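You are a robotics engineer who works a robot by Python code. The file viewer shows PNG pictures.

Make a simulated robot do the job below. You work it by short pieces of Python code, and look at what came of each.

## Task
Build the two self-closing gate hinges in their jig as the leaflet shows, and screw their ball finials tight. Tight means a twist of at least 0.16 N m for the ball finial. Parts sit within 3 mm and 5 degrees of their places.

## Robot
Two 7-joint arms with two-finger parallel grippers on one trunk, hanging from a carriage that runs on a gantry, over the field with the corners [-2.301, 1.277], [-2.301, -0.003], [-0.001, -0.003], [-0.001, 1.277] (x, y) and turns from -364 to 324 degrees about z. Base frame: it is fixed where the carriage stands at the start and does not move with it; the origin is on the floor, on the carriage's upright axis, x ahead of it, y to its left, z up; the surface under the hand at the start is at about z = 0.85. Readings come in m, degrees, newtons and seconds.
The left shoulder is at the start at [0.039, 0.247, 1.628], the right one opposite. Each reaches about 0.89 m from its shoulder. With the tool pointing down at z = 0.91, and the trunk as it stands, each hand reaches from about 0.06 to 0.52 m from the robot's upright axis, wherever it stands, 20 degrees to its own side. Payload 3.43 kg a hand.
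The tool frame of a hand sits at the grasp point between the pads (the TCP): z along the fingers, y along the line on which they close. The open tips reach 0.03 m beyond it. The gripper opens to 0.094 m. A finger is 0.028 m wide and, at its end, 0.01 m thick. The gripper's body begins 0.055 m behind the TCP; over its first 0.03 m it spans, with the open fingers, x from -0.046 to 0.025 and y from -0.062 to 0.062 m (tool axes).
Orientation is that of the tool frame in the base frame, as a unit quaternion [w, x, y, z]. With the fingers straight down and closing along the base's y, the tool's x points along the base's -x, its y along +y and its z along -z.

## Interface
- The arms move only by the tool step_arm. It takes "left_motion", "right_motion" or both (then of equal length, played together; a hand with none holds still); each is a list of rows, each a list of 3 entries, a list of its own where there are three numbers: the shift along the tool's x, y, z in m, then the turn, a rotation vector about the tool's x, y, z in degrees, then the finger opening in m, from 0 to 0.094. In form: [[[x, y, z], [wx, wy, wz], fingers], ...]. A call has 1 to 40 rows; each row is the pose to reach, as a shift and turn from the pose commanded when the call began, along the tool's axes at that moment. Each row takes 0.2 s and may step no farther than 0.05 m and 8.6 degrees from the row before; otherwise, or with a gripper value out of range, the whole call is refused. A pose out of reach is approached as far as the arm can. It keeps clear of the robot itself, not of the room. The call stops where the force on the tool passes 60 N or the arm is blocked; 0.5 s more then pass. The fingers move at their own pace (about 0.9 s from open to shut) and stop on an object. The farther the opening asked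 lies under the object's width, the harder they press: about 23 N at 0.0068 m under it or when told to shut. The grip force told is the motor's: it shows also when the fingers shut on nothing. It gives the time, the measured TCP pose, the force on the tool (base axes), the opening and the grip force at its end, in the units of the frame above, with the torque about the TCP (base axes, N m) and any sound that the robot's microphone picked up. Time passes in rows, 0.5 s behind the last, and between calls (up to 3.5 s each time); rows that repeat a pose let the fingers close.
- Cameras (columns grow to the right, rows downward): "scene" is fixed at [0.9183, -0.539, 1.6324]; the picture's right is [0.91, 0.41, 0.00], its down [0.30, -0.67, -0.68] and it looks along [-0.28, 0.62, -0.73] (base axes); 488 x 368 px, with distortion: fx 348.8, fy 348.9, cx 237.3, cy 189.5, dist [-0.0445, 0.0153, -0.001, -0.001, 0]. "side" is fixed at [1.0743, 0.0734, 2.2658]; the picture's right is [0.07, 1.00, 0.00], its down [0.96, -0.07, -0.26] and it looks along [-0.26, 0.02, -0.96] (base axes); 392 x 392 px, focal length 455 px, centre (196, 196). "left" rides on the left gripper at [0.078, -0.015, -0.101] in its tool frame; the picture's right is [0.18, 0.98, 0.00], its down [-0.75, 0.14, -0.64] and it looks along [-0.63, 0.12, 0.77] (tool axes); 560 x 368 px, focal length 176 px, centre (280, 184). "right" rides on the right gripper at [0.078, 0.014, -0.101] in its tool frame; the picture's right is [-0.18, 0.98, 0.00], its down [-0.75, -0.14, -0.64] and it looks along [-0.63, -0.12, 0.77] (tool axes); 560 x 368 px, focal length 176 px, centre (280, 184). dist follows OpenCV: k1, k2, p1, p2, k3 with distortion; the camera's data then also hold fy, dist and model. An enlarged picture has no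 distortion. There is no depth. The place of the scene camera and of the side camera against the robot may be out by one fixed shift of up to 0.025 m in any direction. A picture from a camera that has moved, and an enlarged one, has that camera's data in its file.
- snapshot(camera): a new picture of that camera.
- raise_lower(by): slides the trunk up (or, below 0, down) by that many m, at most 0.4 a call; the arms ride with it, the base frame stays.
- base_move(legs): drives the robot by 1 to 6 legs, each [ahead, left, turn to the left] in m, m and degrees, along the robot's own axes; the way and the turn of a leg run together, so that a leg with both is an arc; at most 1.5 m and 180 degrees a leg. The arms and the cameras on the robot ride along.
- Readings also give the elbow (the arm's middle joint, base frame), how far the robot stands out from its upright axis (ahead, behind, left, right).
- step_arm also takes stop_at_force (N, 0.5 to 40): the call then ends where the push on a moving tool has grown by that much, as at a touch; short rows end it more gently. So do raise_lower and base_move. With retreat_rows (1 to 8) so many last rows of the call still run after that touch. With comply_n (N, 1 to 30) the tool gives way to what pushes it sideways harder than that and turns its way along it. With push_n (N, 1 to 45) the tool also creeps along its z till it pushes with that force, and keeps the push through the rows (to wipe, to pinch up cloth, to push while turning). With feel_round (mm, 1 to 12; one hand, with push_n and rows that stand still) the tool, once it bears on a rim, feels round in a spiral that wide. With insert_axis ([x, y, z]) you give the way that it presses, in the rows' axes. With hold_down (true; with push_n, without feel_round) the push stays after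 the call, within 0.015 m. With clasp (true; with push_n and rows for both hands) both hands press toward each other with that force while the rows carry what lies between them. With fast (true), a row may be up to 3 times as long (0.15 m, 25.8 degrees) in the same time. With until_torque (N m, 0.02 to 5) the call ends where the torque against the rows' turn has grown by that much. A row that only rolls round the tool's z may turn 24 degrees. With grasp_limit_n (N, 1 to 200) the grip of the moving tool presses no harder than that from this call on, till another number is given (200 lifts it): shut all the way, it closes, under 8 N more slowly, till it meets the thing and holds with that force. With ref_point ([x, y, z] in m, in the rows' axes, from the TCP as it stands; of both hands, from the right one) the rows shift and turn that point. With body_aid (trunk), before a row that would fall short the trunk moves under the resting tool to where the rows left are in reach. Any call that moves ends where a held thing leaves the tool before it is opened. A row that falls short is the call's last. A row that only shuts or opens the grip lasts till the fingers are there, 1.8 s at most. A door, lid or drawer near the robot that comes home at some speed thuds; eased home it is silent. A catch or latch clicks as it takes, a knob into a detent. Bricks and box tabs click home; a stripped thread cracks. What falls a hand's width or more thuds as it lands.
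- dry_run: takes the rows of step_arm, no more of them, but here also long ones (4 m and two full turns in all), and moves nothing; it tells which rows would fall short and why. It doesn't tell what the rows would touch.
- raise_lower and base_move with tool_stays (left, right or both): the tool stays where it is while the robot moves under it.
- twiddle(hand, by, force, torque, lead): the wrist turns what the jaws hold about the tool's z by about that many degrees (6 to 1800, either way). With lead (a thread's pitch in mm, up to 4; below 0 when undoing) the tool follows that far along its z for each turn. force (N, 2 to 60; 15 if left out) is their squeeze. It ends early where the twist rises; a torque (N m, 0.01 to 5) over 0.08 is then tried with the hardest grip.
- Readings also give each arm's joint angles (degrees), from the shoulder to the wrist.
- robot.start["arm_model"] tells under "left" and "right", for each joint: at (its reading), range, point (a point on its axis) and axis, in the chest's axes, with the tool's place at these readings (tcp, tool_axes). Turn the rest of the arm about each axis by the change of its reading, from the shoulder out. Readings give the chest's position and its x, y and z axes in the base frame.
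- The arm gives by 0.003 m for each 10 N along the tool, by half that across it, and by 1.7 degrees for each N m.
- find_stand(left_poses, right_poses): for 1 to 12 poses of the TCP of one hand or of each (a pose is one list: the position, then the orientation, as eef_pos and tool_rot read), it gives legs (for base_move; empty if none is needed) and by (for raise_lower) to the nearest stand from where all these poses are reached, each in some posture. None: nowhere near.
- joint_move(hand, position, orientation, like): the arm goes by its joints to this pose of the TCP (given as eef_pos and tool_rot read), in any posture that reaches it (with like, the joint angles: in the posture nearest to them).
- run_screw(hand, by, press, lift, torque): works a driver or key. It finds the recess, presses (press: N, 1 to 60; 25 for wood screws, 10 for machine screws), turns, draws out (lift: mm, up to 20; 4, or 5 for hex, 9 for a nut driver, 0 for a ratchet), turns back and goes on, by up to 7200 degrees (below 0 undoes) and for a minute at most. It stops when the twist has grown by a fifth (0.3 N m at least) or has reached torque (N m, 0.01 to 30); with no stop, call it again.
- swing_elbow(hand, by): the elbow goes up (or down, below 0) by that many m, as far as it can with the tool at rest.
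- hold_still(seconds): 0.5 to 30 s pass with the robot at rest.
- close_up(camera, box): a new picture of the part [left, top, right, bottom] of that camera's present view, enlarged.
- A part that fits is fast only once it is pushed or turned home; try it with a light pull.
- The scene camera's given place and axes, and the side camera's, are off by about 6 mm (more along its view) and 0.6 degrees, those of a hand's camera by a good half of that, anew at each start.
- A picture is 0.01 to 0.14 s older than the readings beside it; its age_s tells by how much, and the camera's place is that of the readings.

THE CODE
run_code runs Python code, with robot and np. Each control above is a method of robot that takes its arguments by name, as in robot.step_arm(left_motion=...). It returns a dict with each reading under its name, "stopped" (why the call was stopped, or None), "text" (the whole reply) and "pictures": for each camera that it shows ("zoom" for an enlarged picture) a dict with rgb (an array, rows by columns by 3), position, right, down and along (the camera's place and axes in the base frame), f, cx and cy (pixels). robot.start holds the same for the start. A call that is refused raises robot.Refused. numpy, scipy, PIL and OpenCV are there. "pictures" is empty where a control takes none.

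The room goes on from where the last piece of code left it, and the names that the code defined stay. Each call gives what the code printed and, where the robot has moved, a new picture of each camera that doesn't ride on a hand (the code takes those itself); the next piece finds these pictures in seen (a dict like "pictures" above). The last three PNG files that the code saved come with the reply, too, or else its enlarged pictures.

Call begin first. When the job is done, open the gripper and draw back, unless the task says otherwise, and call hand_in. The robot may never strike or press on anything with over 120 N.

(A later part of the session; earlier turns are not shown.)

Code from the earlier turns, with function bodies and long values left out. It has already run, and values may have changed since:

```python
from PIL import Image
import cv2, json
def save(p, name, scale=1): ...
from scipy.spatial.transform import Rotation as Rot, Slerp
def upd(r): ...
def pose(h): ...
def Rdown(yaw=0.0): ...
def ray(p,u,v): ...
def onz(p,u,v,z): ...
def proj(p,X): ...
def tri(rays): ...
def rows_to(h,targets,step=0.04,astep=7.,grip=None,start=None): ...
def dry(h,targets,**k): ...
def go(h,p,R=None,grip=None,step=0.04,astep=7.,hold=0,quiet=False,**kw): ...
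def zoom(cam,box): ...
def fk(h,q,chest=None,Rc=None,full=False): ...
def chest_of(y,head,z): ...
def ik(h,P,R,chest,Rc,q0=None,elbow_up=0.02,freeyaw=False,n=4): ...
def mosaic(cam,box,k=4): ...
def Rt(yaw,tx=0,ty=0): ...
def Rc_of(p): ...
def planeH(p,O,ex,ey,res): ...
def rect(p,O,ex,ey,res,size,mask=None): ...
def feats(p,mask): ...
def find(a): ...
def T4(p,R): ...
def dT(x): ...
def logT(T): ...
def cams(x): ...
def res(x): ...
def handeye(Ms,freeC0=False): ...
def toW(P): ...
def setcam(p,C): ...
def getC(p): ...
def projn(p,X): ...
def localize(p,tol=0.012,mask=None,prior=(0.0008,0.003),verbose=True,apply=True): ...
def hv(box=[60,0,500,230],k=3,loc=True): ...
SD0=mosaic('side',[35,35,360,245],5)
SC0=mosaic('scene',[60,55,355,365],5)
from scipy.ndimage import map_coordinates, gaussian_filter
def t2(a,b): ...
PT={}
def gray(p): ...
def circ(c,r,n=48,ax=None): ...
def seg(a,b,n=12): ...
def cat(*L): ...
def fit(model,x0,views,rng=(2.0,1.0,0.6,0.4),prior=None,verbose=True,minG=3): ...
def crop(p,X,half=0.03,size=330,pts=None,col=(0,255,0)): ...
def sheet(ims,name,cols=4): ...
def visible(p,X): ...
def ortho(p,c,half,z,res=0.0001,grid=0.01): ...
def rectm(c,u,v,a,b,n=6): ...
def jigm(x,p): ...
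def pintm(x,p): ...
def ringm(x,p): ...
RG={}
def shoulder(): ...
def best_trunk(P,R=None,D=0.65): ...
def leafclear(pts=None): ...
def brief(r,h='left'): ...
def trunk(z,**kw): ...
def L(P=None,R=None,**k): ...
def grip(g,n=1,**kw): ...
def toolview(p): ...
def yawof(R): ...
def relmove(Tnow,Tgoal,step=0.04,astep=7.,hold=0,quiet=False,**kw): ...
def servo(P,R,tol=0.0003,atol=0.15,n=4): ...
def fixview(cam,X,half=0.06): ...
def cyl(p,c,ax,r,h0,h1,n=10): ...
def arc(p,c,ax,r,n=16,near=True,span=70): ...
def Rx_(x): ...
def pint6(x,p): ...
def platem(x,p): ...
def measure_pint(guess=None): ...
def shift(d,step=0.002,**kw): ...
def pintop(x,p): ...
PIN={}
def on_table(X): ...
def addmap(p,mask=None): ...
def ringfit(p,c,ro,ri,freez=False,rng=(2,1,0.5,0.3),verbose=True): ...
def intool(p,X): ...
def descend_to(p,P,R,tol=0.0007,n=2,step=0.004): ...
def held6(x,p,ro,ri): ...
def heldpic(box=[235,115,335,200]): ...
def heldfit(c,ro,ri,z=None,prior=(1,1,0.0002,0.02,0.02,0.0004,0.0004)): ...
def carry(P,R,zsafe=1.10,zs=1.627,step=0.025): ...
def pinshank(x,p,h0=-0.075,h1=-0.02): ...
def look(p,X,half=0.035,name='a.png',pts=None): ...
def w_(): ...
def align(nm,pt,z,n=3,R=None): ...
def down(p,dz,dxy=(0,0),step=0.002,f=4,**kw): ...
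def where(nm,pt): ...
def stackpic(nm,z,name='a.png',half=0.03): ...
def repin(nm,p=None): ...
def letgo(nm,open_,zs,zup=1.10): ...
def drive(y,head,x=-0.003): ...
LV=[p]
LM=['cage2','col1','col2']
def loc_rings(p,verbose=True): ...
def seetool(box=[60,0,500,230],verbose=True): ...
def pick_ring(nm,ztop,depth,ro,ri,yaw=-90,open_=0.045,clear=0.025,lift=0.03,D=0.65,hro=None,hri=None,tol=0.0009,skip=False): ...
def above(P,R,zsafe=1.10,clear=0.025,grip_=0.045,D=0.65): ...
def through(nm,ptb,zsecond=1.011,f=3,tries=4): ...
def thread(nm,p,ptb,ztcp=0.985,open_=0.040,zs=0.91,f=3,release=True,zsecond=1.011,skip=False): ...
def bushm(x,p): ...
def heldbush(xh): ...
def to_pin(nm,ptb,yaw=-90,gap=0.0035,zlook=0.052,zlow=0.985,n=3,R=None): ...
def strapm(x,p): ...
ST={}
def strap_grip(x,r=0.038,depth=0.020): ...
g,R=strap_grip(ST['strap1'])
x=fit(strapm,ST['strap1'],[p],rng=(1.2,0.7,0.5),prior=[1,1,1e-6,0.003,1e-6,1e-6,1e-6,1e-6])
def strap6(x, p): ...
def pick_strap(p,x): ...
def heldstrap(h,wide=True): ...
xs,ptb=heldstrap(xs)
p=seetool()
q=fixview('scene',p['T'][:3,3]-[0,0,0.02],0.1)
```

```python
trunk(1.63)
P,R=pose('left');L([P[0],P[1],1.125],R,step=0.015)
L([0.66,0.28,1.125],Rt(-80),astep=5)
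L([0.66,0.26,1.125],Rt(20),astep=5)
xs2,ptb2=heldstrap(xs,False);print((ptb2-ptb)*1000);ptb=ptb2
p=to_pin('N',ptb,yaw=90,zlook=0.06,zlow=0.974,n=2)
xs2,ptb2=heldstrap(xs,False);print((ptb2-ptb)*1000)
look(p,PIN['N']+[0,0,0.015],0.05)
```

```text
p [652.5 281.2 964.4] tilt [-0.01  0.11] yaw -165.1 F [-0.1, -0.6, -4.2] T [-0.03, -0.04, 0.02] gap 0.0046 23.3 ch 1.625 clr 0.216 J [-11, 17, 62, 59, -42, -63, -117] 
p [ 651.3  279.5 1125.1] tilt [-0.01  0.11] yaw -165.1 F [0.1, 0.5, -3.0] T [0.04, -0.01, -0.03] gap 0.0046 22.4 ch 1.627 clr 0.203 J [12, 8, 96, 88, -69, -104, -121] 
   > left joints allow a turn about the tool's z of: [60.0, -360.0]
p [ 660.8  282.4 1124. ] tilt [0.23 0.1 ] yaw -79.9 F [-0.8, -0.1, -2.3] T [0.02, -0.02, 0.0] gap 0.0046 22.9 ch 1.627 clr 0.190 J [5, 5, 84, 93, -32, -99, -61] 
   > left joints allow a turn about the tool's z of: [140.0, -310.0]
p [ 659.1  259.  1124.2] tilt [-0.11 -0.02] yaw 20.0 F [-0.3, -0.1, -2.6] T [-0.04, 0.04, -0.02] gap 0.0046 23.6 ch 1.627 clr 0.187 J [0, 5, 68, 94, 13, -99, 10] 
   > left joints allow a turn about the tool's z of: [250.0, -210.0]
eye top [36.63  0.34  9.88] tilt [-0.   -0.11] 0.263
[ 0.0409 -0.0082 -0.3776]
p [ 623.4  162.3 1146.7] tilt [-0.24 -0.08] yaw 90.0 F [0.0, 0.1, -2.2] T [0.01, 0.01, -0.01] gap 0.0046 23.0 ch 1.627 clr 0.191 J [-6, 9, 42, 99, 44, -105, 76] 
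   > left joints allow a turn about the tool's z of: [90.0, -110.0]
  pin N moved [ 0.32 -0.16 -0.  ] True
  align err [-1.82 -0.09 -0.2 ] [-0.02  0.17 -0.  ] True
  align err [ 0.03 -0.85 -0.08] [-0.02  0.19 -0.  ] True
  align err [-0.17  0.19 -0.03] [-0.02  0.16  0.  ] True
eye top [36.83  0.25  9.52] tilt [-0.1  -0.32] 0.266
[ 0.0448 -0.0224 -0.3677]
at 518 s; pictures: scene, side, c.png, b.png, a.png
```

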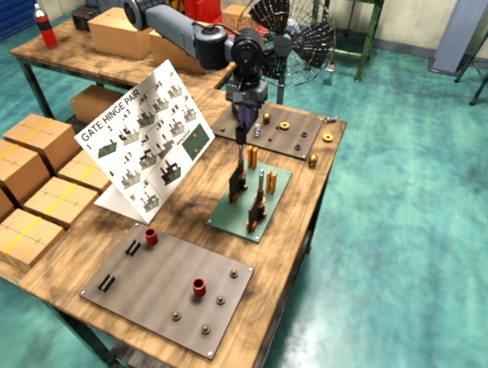

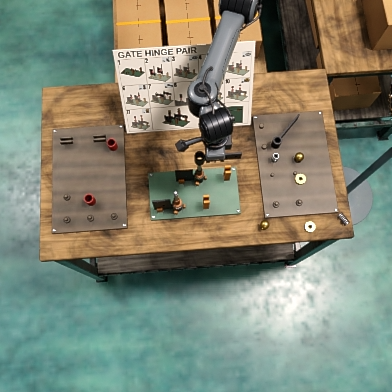

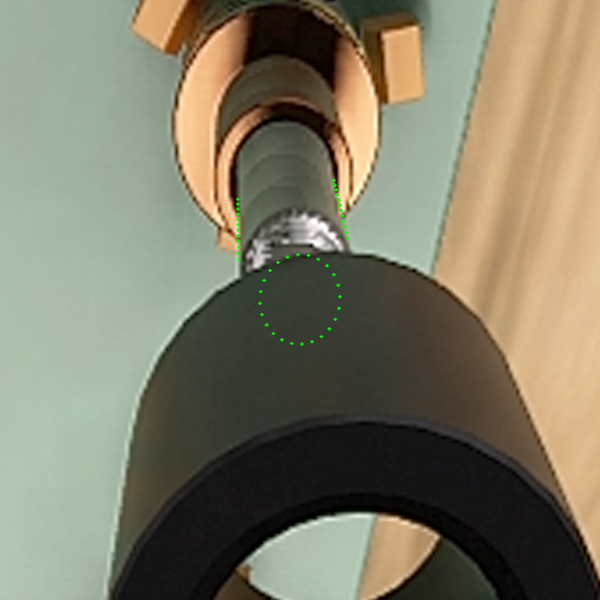

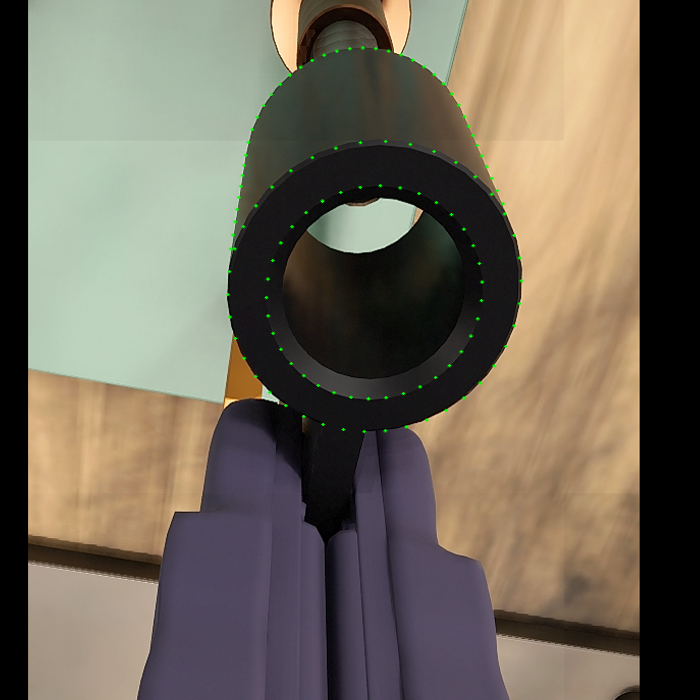

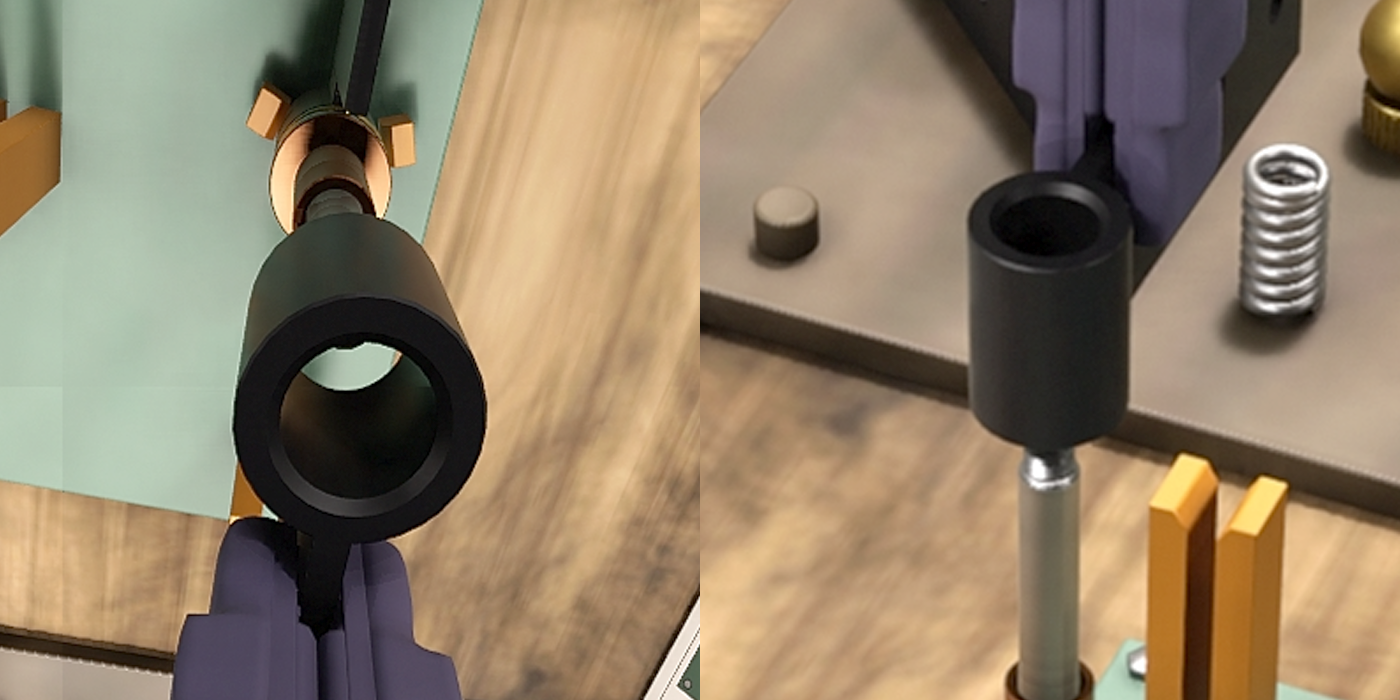

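```python
ptb=ptb2
def lower_to(nm,ptb,z,R=None,step=0.003,f=4,g=0.6):
    p=where(nm,ptb);T=p['T'];e=PIN[nm][:2]-p['w'][:2]
    Rn=T[:3,:3]
    if R is not None:
        er=Rot.from_matrix(R@Rn.T).as_rotvec();print('  rot err',np.degrees(er).round(2));Rn=Rot.from_rotvec(er*0.6).as_matrix()@Rn
    a=p['w']+[e[0]*g,e[1]*g,0]-Rn@ptb;b=a.copy();b[2]-=p['w'][2]-z
    rows=rows_to('left',[(a,Rn),(b,Rn)],step=step,start=(T[:3,3],T[:3,:3]))
    r=upd(robot.step_arm(left_motion=rows,stop_at_force=f));brief(r);return r
r=lower_to('N',ptb,0.968,Rt(90));assert not r['stopped']
r=lower_to('N',ptb,0.947,Rt(90),step=0.001)
p=where('N',ptb);print(yawof(p['T'][:3,:3]))
X=[PIN['N'][0],PIN['N'][1]+0.05,0.95]
sheet([crop(p,p['w'],0.05,600),crop(fixview('scene',X,0.09),X,0.08,600),crop(fixview('side',X,0.09),X,0.08,600)],'a.png')
```

```text
part at [ 0.17 -0.24] z 1038.3 tcp z 1089.8 True
  rot err [-0.02  0.16  0.  ]
p [ 623.1  163.7 1018.1] tilt [0.16 0.16] yaw 90.2 F [-0.4, -0.5, -3.0] T [-0.01, -0.02, -0.02] gap 0.0046 23.1 ch 1.627 clr 0.182 J [7, 0, 58, 78, 38, -80, 67] 
   > left joints allow a turn about the tool's z of: [360.0, -210.0]
  part at [-0.68  0.1 ] z 967.2 tcp z 1018.7 True
  rot err [-0.01  0.12 -0.02]
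p [624.  164.6 999.8] tilt [-0.08  0.41] yaw 90.0 F [0.9, -0.6, -3.0] T [0.0, -0.02, -0.03] gap 0.0046 22.9 ch 1.627 clr 0.182 J [9, 0, 60, 74, 36, -76, 67] 
   > left joints allow a turn about the tool's z of: [360.0, -200.0]
  part at [-0.65  0.8 ] z 947.4 tcp z 999.2 True
89.98481952774077
at 528 s; pictures: scene, side, a.png
```

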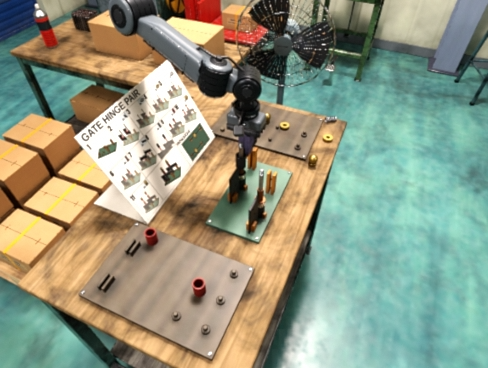

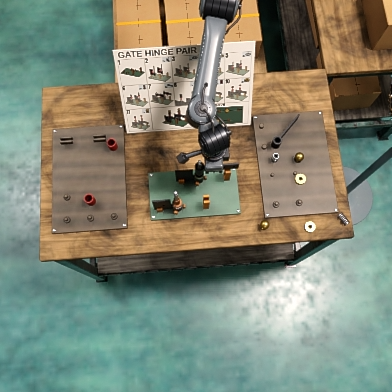

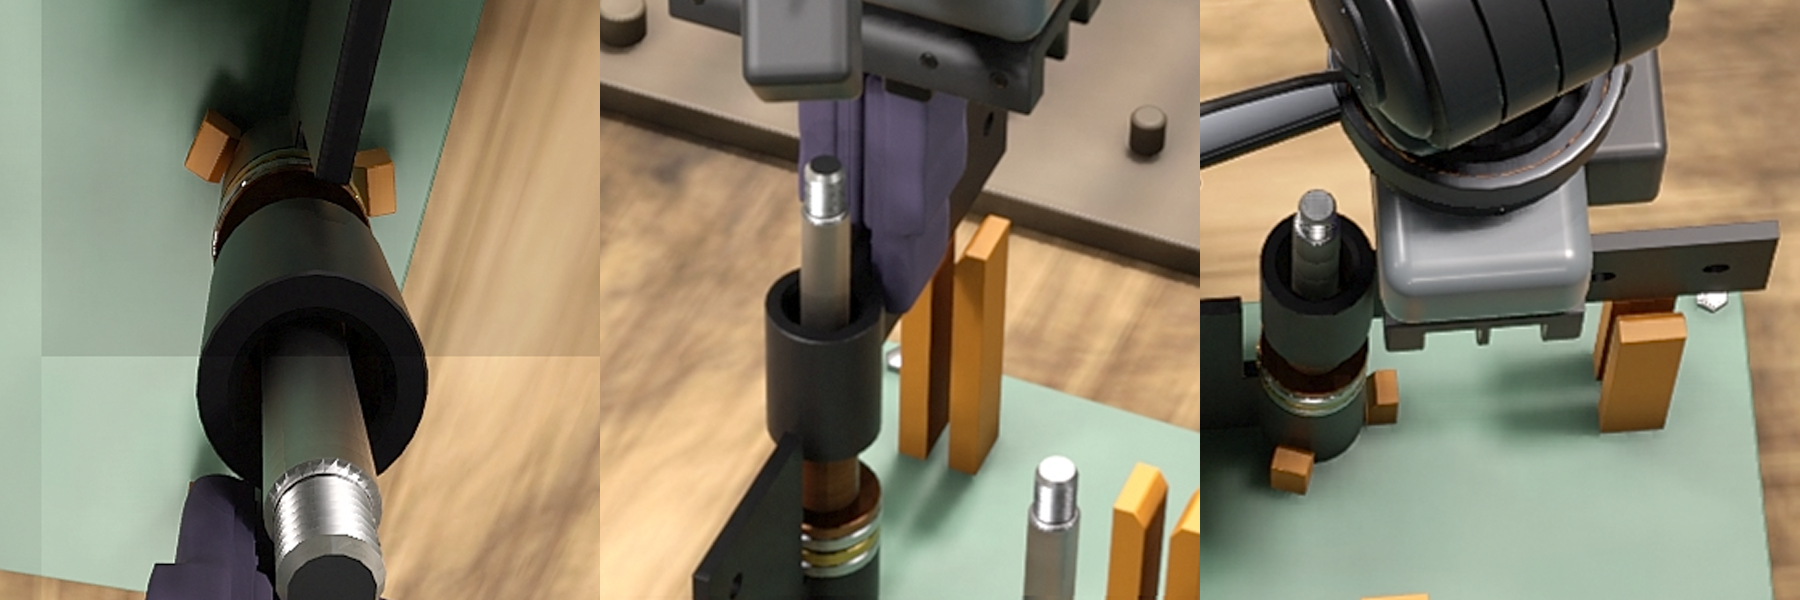

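```python
r=lower_to('N',ptb,0.917,Rt(90),step=0.001,f=6)
p=where('N',ptb)
sheet([crop(p,p['w'],0.05,600),crop(fixview('scene',X,0.09),X,0.08,600),crop(fixview('side',X,0.09),X,0.08,600)],'a.png')
```

```text
part at [-0.67  0.79] z 947.4 tcp z 999.1 True
  rot err [-0.32 -0.11  0.02]
p [623.9 164.5 975.7] tilt [ 0.08 -0.08] yaw 89.8 F [-1.2, -1.5, -2.1] T [-0.01, -0.04, 0.0] gap 0.0046 23.2 ch 1.627 clr 0.182 J [11, 0, 64, 69, 32, -71, 67] | STOP stopped in row 26 (left hand): the force on the tool changed by as much as was asked; the commanded pose now lies on the row's line, as far along as the tool got
   > left joints allow a turn about the tool's z of: [360.0, -200.0]
   > stopped in row 26 (left hand): the force on the tool changed by as much as was asked; the commanded pose now lies on the row's line, as far along as the tool got
  part at [-0.43 -0.  ] z 924.6 tcp z 976.1 True
at 534 s; pictures: scene, side, a.png
```

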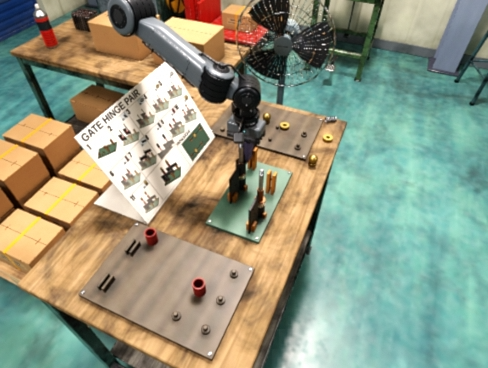

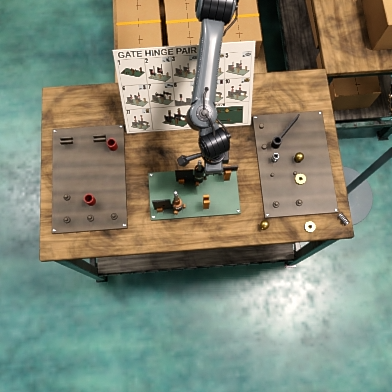

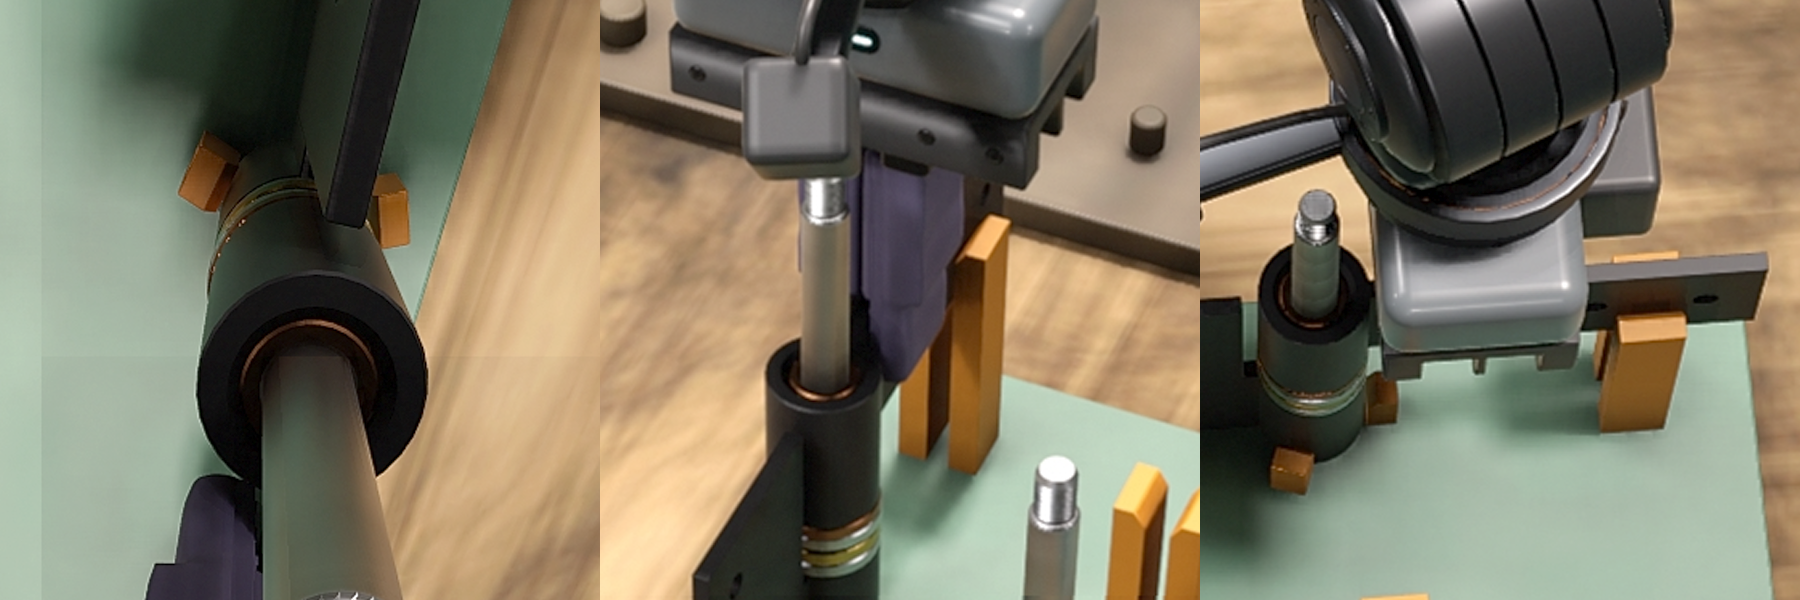

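```python
shift([0,0,-0.0006],hold=1)
letgo('N',0.024,0.95,zup=1.11)
Image.open('a.png').save('d.png')
g,R=strap_grip(ST['strap2'])
above(g,R,grip_=0.028,clear=0.03)
p=seetool()
x=fit(strapm,ST['strap2'],[p],rng=(1.2,0.7,0.5),prior=[1,1,1e-6,0.003,1e-6,1e-6,1e-6,1e-6])
look(p,g-[0,0,0.01],0.07,pts=strapm(x,p)[0])
```

```text
p [623.9 164.6 975.7] tilt [ 0.08 -0.08] yaw 89.8 F [0.4, -0.1, -2.1] T [-0.01, 0.01, 0.01] gap 0.0046 23.2 ch 1.627 clr 0.182 J [11, 0, 64, 69, 32, -71, 67] 
   > left joints allow a turn about the tool's z of: [360.0, -200.0]
p [624.9 163.8 976.8] tilt [ 0.08 -0.08] yaw 89.8 F [0.7, 0.0, -0.1] T [0.01, -0.03, -0.02] gap 0.0236 0.1 ch 1.627 clr 0.183 J [11, 1, 64, 68, 32, -71, 67] 
   > left_mean force: [-0.1, 0.08, -0.38]
   > left joints allow a turn about the tool's z of: [360.0, -200.0]
p [ 623.6  162.  1111.6] tilt [0.16 0.  ] yaw 90.0 F [-0.2, -0.3, -0.9] T [-0.01, -0.01, -0.02] gap 0.0236 0.1 ch 1.627 clr 0.187 J [-3, 6, 45, 94, 46, -98, 71] 
   > left joints allow a turn about the tool's z of: [330.0, -120.0]
trunk 1.627 h 0.302
p [496.8 415.8 941.8] tilt [-0.11  0.04] yaw 136.1 F [-0.4, 0.8, -0.5] T [0.03, -0.03, 0.02] gap 0.0279 0.1 ch 1.627 clr 0.165 J [17, 0, 119, 76, 36, -63, 55] 
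   > left joints allow a turn about the tool's z of: [360.0, -160.0]
loc: few 3
  tool(pic) [496.8 415.8 941.8] tilt [-0.11  0.04] yaw 136.10
fit [ 522.04  392.57  903.14 2375.78  120.27    0.17    4.97   41.57] med 0.069 n 103
at 547 s; pictures: scene, side, d.png, a.png
```

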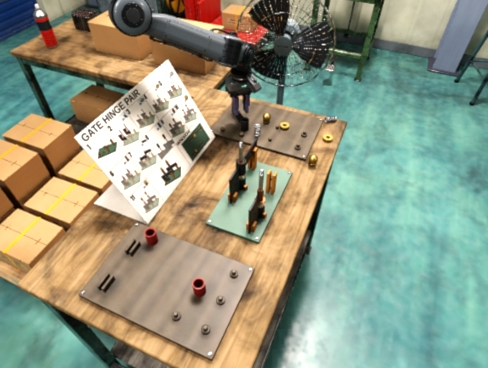

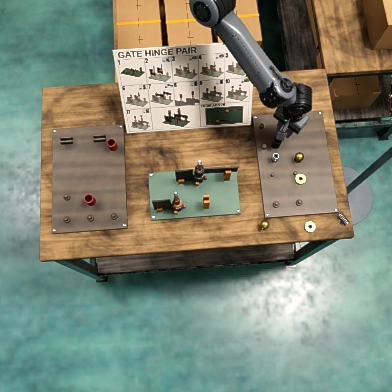

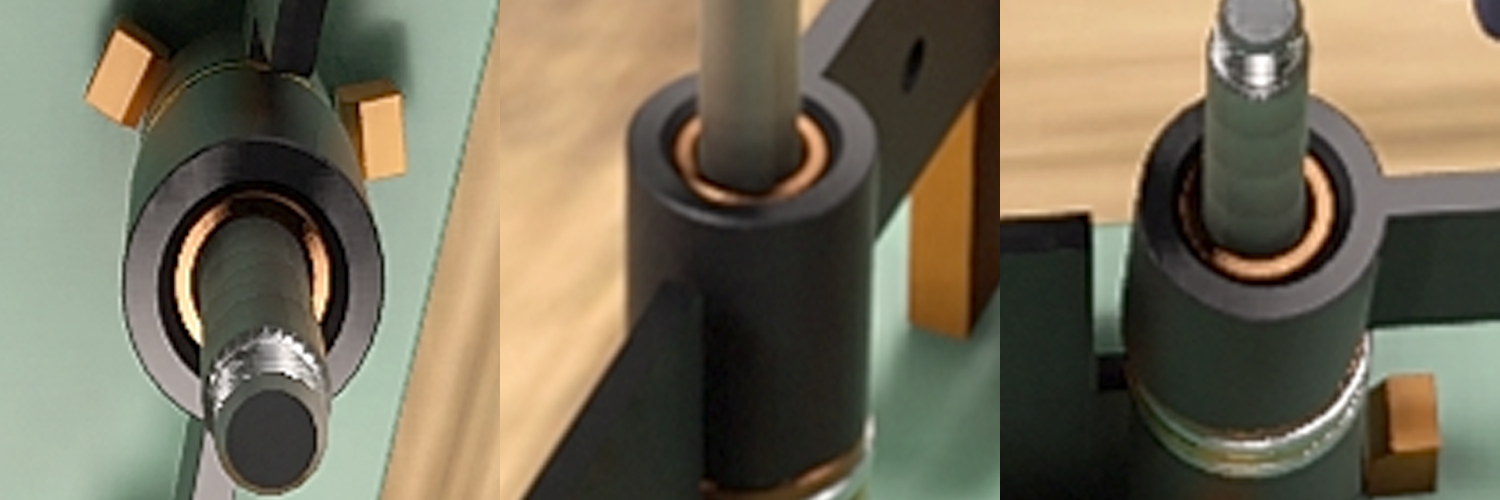

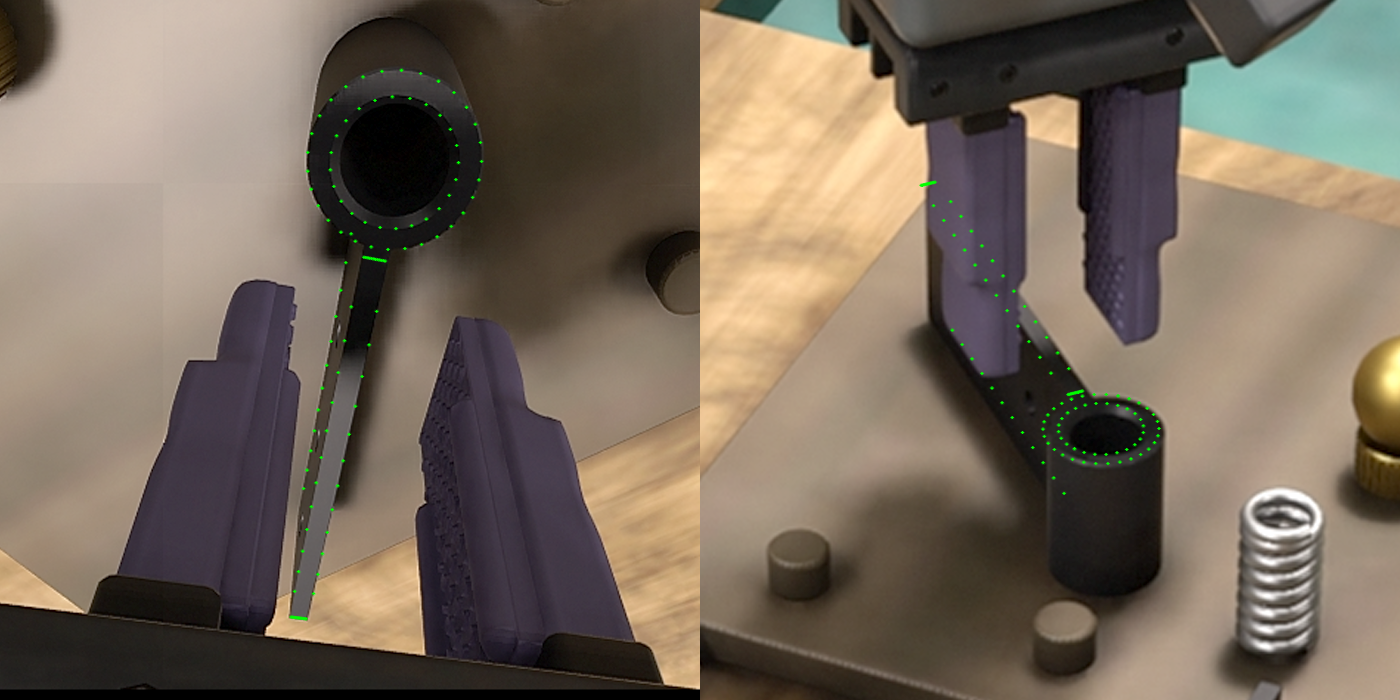

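```python
RG['strap2']=np.array([*ST['strap2'][:3],0.0148,0.0109]);LM[:]=['strap2']
p=seetool()
xs,ptb=pick_strap(p,ST['strap2'])
LM[:]=['col1','col2']
```

```text
loc: few 5
ring loc ['strap2'] [-1.56  0.14  0.38] [ 0.  0. -0.]
  tool(pic) [498.37 415.66 941.41] tilt [-0.11  0.04] yaw 136.10
p [493.4 419.9 915.1] tilt [-0.11  0.04] yaw 136.1 F [0.0, 0.1, -0.6] T [0.01, -0.01, 0.03] gap 0.0279 0.0 ch 1.627 clr 0.159 J [17, 2, 123, 69, 31, -58, 57] 
   > left joints allow a turn about the tool's z of: [360.0, -150.0]
  err [ 1.54 -2.09 -0.61] tilt [-0.11  0.04] rings
  err [-3.21  0.02 -9.73] tilt [-0.11  0.04] rings
  err [1.88 0.14 8.41] tilt [-0.11  0.04] rings
p [492.1 418.1 904.7] tilt [-0.15 -0.06] yaw 136.6 F [0.6, 0.7, 0.5] T [0.02, 0.02, -0.03] gap 0.0094 22.9 ch 1.627 clr 0.157 J [17, 3, 124, 67, 30, -57, 57] 
   > left_mean force: [0.28, 0.12, -0.1]
   > left joints allow a turn about the tool's z of: [360.0, -140.0]
loc: few 1
ring loc ['strap2'] [-0.14  0.04 -0.59] [0. 0. 0.]
  tool(pic) [492.24 418.06 905.29] tilt [-0.15 -0.06] yaw 136.57
[40.5849  0.2     2.0944]
p [492.5 418.5 934.5] tilt [-0.15 -0.06] yaw 136.6 F [0.2, 0.2, -2.5] T [-0.01, 0.0, 0.02] gap 0.0094 22.8 ch 1.627 clr 0.163 J [17, 0, 121, 75, 34, -62, 55] 
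   > left_mean force: [-0.29, 0.33, -3.35]
   > left joints allow a turn about the tool's z of: [360.0, -150.0]
eye top [39.49  0.39  0.93] tilt [2.8  0.64] 0.223
at 554 s; pictures: scene, side, b.png
```

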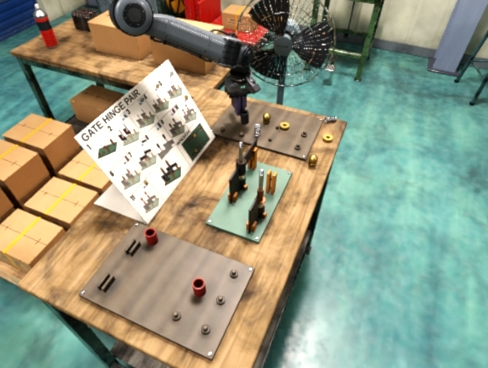

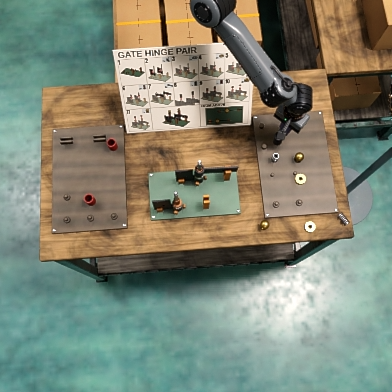

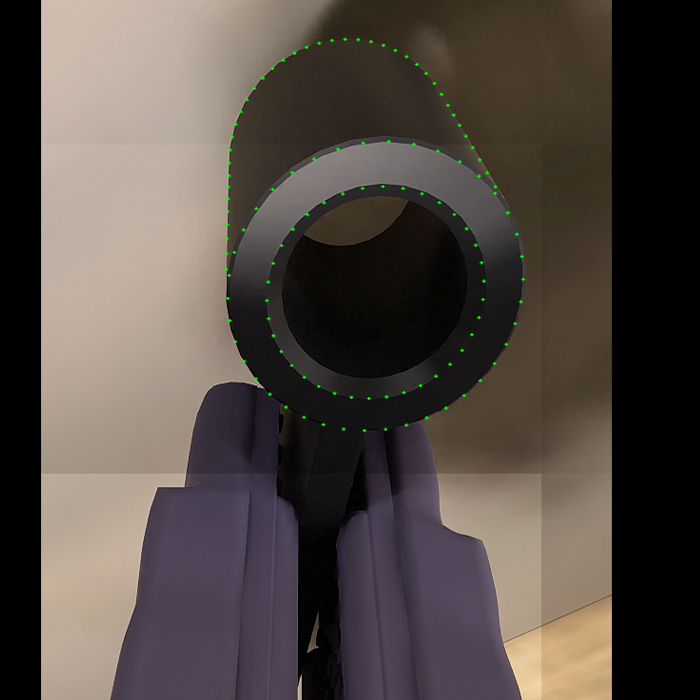

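```python
r=shift([0,0,-0.033],step=0.0015,stop_at_force=4)
grip(0.028,3)
P,R=pose('left');L([P[0],P[1],0.943],R,step=0.01,hold=1)
LM[:]=[]
p=seetool()
q=fixview('scene',ST['strap2'][:3],0.13);q2=fixview('side',ST['strap2'][:3],0.13)
x=fit(strapm,ST['strap2'],[q],rng=(3,2,1.2,0.7),prior=[1,1,1e-6,0.03,1e-6,1e-6,1e-6,1e-6])
x2=fit(strapm,x,[p],rng=(3,2,1.2,0.7,0.5),prior=[1,1,1e-6,0.03,1e-6,1e-6,1e-6,1e-6])
sheet([crop(p,g,0.07,700,strapm(x2,p)[0]),crop(q,g,0.08,700,strapm(x,q)[0])],'a.png')
```

```text
p [491.6 420.1 904.1] tilt [-0.15 -0.06] yaw 136.6 F [0.1, 0.0, -3.6] T [-0.01, -0.04, 0.02] gap 0.0094 23.4 ch 1.627 clr 0.158 J [17, 3, 124, 67, 30, -57, 57] | STOP stopped in row 23 (left hand): the force on the tool changed by as much as was asked; the commanded pose now lies on the row's line, as far along as the tool got
   > left joints allow a turn about the tool's z of: [360.0, -140.0]
   > stopped in row 23 (left hand): the force on the tool changed by as much as was asked; the commanded pose now lies on the row's line, as far along as the tool got
p [491.5 420.1 904. ] tilt [-0.15 -0.06] yaw 136.6 F [-0.6, -0.7, -0.6] T [-0.03, 0.01, 0.0] gap 0.0285 0.1 ch 1.627 clr 0.158 J [17, 3, 124, 67, 30, -57, 57] 
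   > left_mean force: [0.04, 0.21, -0.9]
   > left joints allow a turn about the tool's z of: [360.0, -140.0]
p [490.8 419.5 942.7] tilt [-0.15 -0.06] yaw 136.6 F [0.0, 0.1, -0.1] T [-0.02, 0.01, 0.01] gap 0.0285 0.1 ch 1.627 clr 0.164 J [18, 0, 120, 77, 36, -64, 54] 
   > left joints allow a turn about the tool's z of: [360.0, -160.0]
loc: few 4
  tool(pic) [490.8 419.5 942.7] tilt [-0.15 -0.06] yaw 136.57
fit [ 522.05  392.55  903.14 2382.78  120.27    0.17    4.97   41.57] med 0.107 n 79
fit [ 520.53  391.97  903.14 2380.32  120.27    0.17    4.97   41.57] med 0.067 n 108
at 562 s; pictures: scene, side, a.png
```

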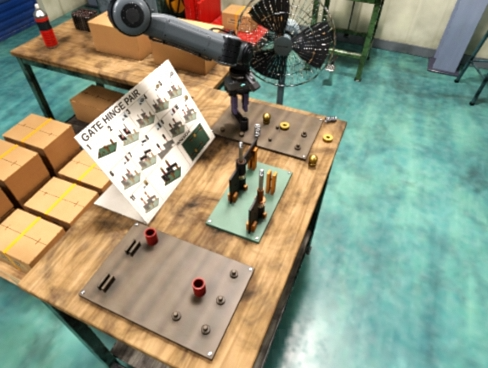

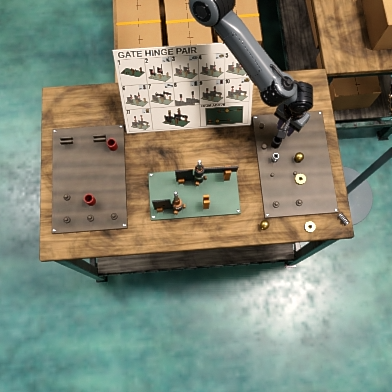

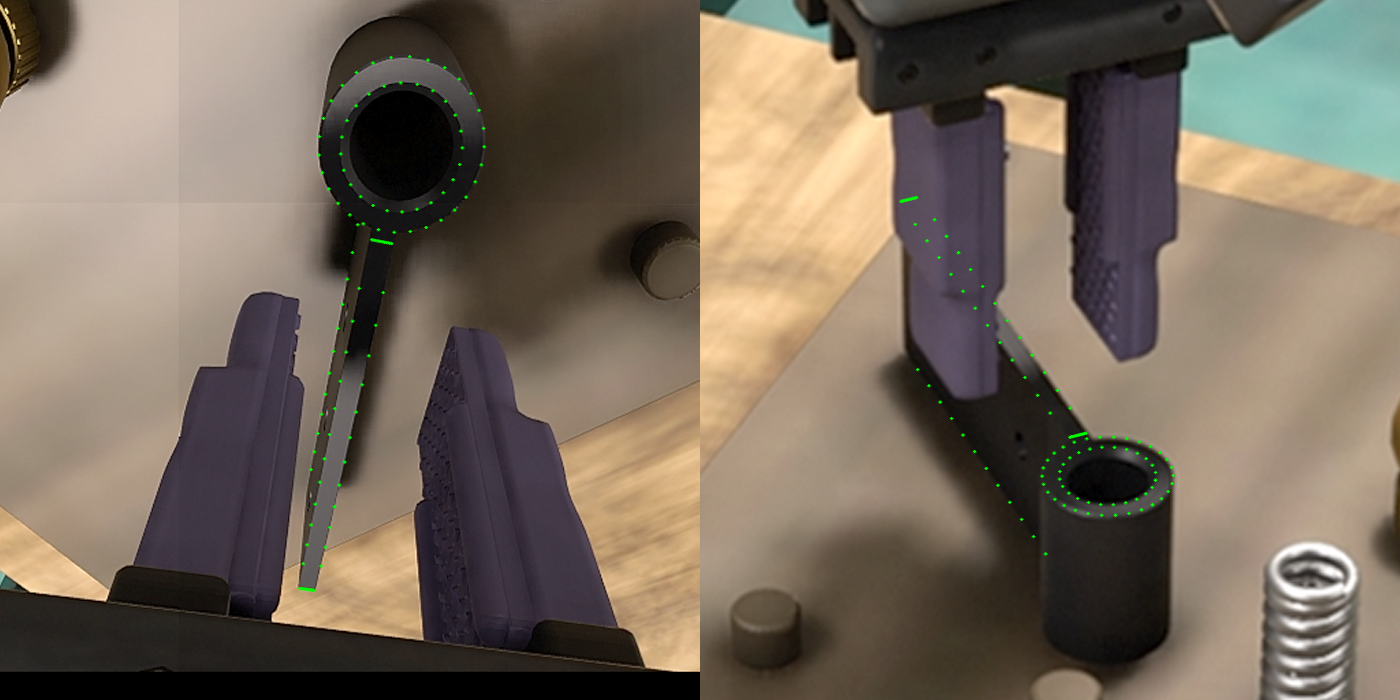

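```python
_lr=loc_rings
def loc_rings(p,verbose=True):
    C0=getC(p);_lr(p,verbose)
    if np.linalg.norm(p['position']-C0[:3,3])>0.0035:
        print('ring loc rejected');setcam(p,C0);p['loc']=None
g,R=strap_grip(x2)
r=relmove(p['T'],T4(g,R),step=0.004,stop_at_force=4)
grip(0.0,2)
shift([0,0,0.03],step=0.003,hold=2)
xs,ptb=heldstrap([0.038,0.0003,0.010])
LM[:]=['col1','col2']
```

```text
p [494.8 418.  914.6] tilt [0.3  0.13] yaw 136.2 F [-0.9, -0.1, 0.6] T [-0.01, 0.0, 0.04] gap 0.0285 0.1 ch 1.627 clr 0.160 J [17, 2, 124, 70, 30, -58, 56] 
   > left joints allow a turn about the tool's z of: [360.0, -150.0]
p [494.8 418.  914.6] tilt [0.26 0.02] yaw 136.2 F [0.7, -0.7, 1.2] T [0.0, 0.01, -0.02] gap 0.0047 23.4 ch 1.627 clr 0.160 J [17, 2, 124, 70, 30, -58, 56] 
   > left_mean force: [-0.13, 0.08, -0.04]
   > left joints allow a turn about the tool's z of: [360.0, -150.0]
p [495.1 417.2 944.9] tilt [0.3  0.13] yaw 136.1 F [-0.6, -0.1, -2.1] T [-0.01, 0.03, 0.01] gap 0.0047 22.8 ch 1.627 clr 0.165 J [18, 0, 120, 77, 36, -63, 54] 
   > left_mean force: [-0.18, 0.02, -3.23]
   > left joints allow a turn about the tool's z of: [360.0, -160.0]
eye top [38.15  0.27 10.81] tilt [-0.19  0.07] 0.247
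at 568 s; pictures: scene, side, b.png
```

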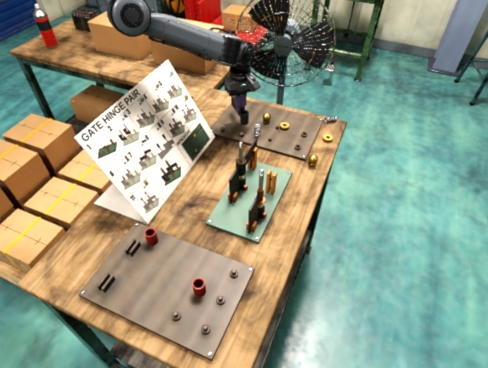

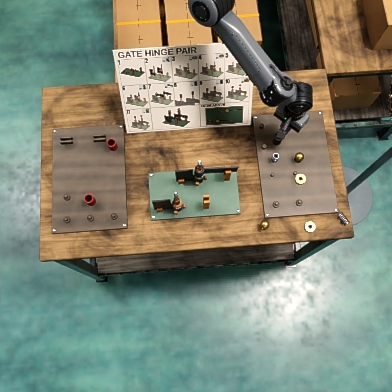

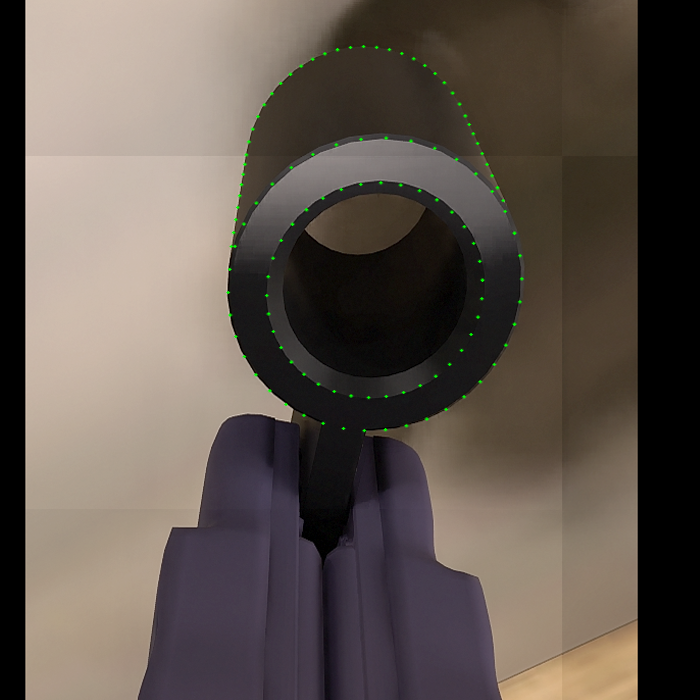

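```python
P,R=pose('left');L([P[0],P[1],1.13],R,step=0.015)
R=Rt(90);P=np.array([*PIN['F'][:2],1.0344+0.03])-R@ptb
carry(P,R,zsafe=1.125,zs=best_trunk([P[0],P[1],0.974],R)[0])
xs2,ptb2=heldstrap(xs,False);print((ptb2-ptb)*1000);ptb=ptb2
L(np.array([*PIN['F'][:2],1.039])-R@ptb,R,step=0.01,hold=1,quiet=True)
p=align('F',ptb,1.039,n=2,R=R)
assert np.linalg.norm(p['e'][:2])<0.0015
r=lower_to('F',ptb,0.968,R);assert not r['stopped']
r=lower_to('F',ptb,0.947,R,step=0.001)
p=where('F',ptb);print(yawof(p['T'][:3,:3]))
X=[PIN['F'][0],PIN['F'][1]+0.05,0.95]
sheet([crop(p,p['w'],0.05,600),crop(fixview('scene',X,0.09),X,0.08,600),crop(fixview('side',X,0.09),X,0.08,600)],'a.png')
```

```text
p [ 494.9  418.6 1130.4] tilt [0.26 0.02] yaw 136.2 F [0.4, 0.2, -2.0] T [-0.01, -0.01, 0.03] gap 0.0047 22.8 ch 1.627 clr 0.196 J [-16, -11, 76, 111, 64, -104, 68] 
   > left joints allow a turn about the tool's z of: [60.0, -110.0]
p [ 717.    87.8 1124.9] tilt [ 0.08 -0.08] yaw 90.0 F [0.3, -0.3, -3.8] T [-0.05, 0.01, 0.04] gap 0.0047 23.2 ch 1.579 clr 0.207 J [11, 20, 38, 78, 42, -103, 79] 
p [ 713.6   89.6 1115.4] tilt [ 0.08 -0.08] yaw 90.0 F [0.0, 0.9, -3.4] T [-0.04, 0.02, -0.02] gap 0.0047 23.1 ch 1.579 clr 0.202 J [11, 20, 38, 78, 43, -102, 78] 
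   > left joints allow a turn about the tool's z of: [110.0, -120.0]
eye top [38.56  0.24 10.13] tilt [-0.14 -0.42] 0.265
[ 0.0489 -0.0712 -0.683 ]
  align err [ 0.83  0.28 -0.08] [-0.28 -0.19  0.08] True
  align err [ 0.33 -0.03 -0.24] [ 0.19 -0.03  0.08] True
  align err [ 0.39 -0.04 -0.26] [ 0.18 -0.01  0.08] True
  part at [-0.37  0.02] z 1039.2 tcp z 1091.2 True
  rot err [ 0.18 -0.02  0.08]
p [ 714.7   88.4 1020.8] tilt [ 0.   -0.16] yaw 90.0 F [0.3, 0.4, -3.0] T [-0.03, 0.0, 0.0] gap 0.0047 22.7 ch 1.579 clr 0.200 J [18, 15, 49, 61, 37, -83, 75] 
   > left joints allow a turn about the tool's z of: [360.0, -200.0]
  part at [ 1.05 -1.18] z 968.4 tcp z 1020.4 True
  rot err [ 0.19 -0.03  0.07]
p [713.3  91.1 998.5] tilt [ 0.   -0.16] yaw 90.0 F [-0.7, -0.7, -3.2] T [0.03, -0.01, -0.02] gap 0.0047 23.3 ch 1.577 clr 0.200 J [19, 14, 51, 58, 33, -79, 77] 
   > left joints allow a turn about the tool's z of: [360.0, -200.0]
  part at [-0.29  0.31] z 946.3 tcp z 998.3 True
89.93161297569425
at 590 s; pictures: scene, side, b.png, a.png
```

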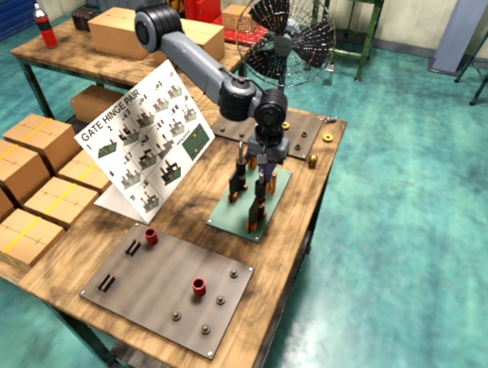

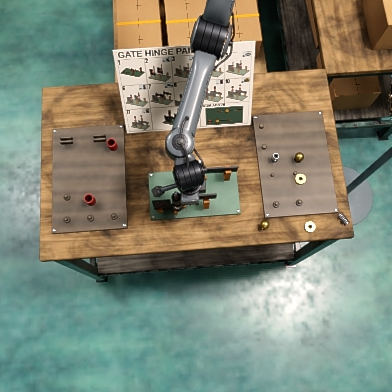

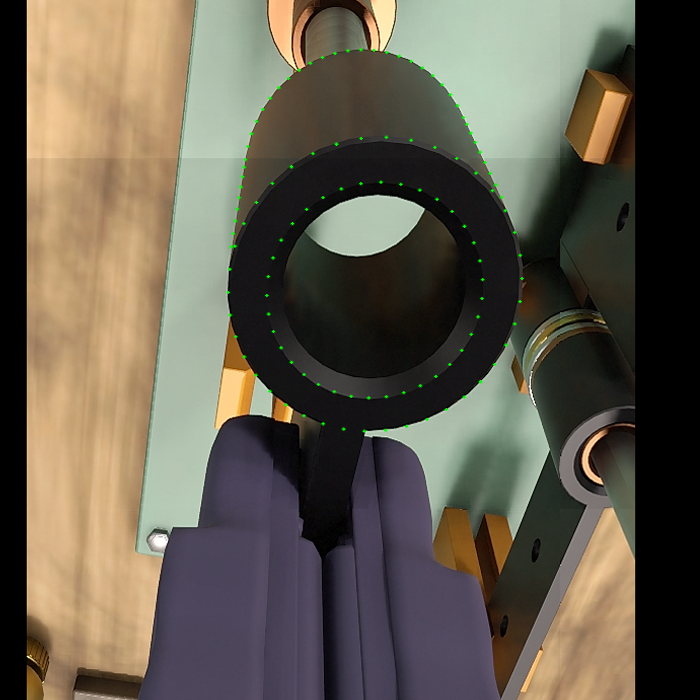

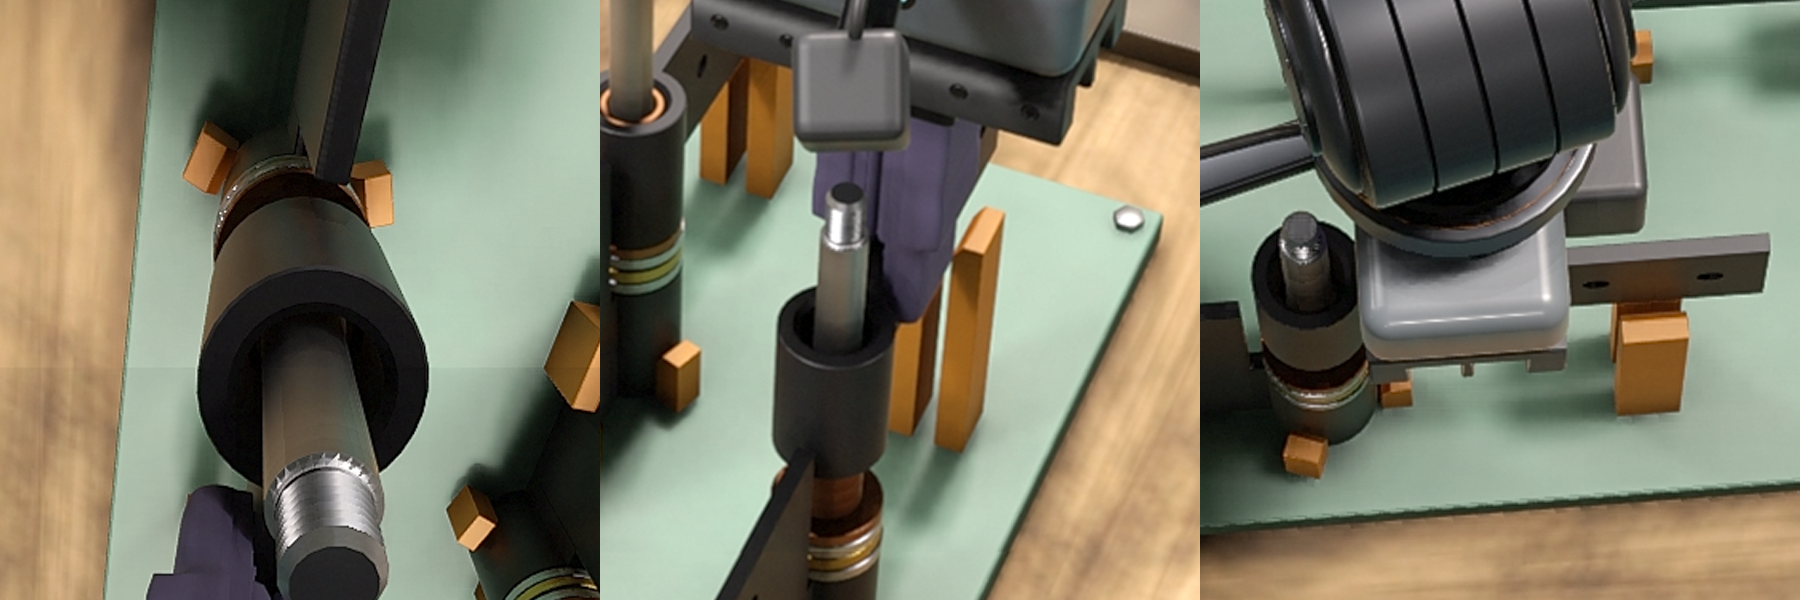

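```python
r=lower_to('F',ptb,0.917,R,step=0.001,f=6)
p=where('F',ptb);assert p['w'][2]<0.926
shift([0,0,-0.0006],hold=1)
letgo('F',0.024,0.95,zup=1.11)
Image.open('a.png').save('d.png')
ims=[]
for nm in ('spring1','spring2'):
    vv=[p for p in LV+[SD0,SC0] if visible(p,PT[nm])];print(nm,len(vv))
    ims+=[crop(p,PT[nm]-([0,0,0.015] if nm=='spring1' else 0*PT[nm]),0.035,350) for p in (vv[:2]+vv[-2:])]
sheet(ims,'b.png',4)
```

```text
part at [-0.33  0.29] z 946.3 tcp z 998.3 True
  rot err [ 0.17 -0.    0.07]
p [715.2  90.1 976.7] tilt [-0.08 -0.24] yaw 89.8 F [0.1, 0.3, -3.5] T [-0.04, 0.0, -0.01] gap 0.0047 22.8 ch 1.577 clr 0.207 J [21, 15, 54, 52, 31, -74, 77] | STOP stopped in row 28 (left hand): the force on the tool changed by as much as was asked; the commanded pose now lies on the row's line, as far along as the tool got
   > left joints allow a turn about the tool's z of: [360.0, -190.0]
   > stopped in row 28 (left hand): the force on the tool changed by as much as was asked; the commanded pose now lies on the row's line, as far along as the tool got
  part at [ 0.18 -0.88] z 924.7 tcp z 976.6 True
p [715.   89.8 977. ] tilt [-0.16  0.16] yaw 90.2 F [1.0, 0.1, -2.2] T [-0.09, -0.03, -0.01] gap 0.0047 22.9 ch 1.577 clr 0.208 J [21, 15, 53, 52, 31, -74, 78] 
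   > left joints allow a turn about the tool's z of: [360.0, -190.0]
p [715.3  89.8 976.4] tilt [-0.    0.16] yaw 90.3 F [-0.4, 0.7, -0.3] T [0.04, -0.01, 0.0] gap 0.0237 0.0 ch 1.577 clr 0.208 J [21, 15, 53, 52, 31, -74, 78] 
   > left_mean force: [-0.25, -0.04, 0.07]
   > left joints allow a turn about the tool's z of: [360.0, -190.0]
p [ 713.1   90.1 1111.9] tilt [0.08 0.08] yaw 90.3 F [0.2, -0.7, 0.2] T [0.02, 0.04, 0.0] gap 0.0237 0.1 ch 1.577 clr 0.201 J [11, 20, 38, 78, 43, -102, 78] 
   > left joints allow a turn about the tool's z of: [130.0, -120.0]
spring1 6
spring2 4
at 603 s; pictures: scene, side, a.png, d.png, b.png
```

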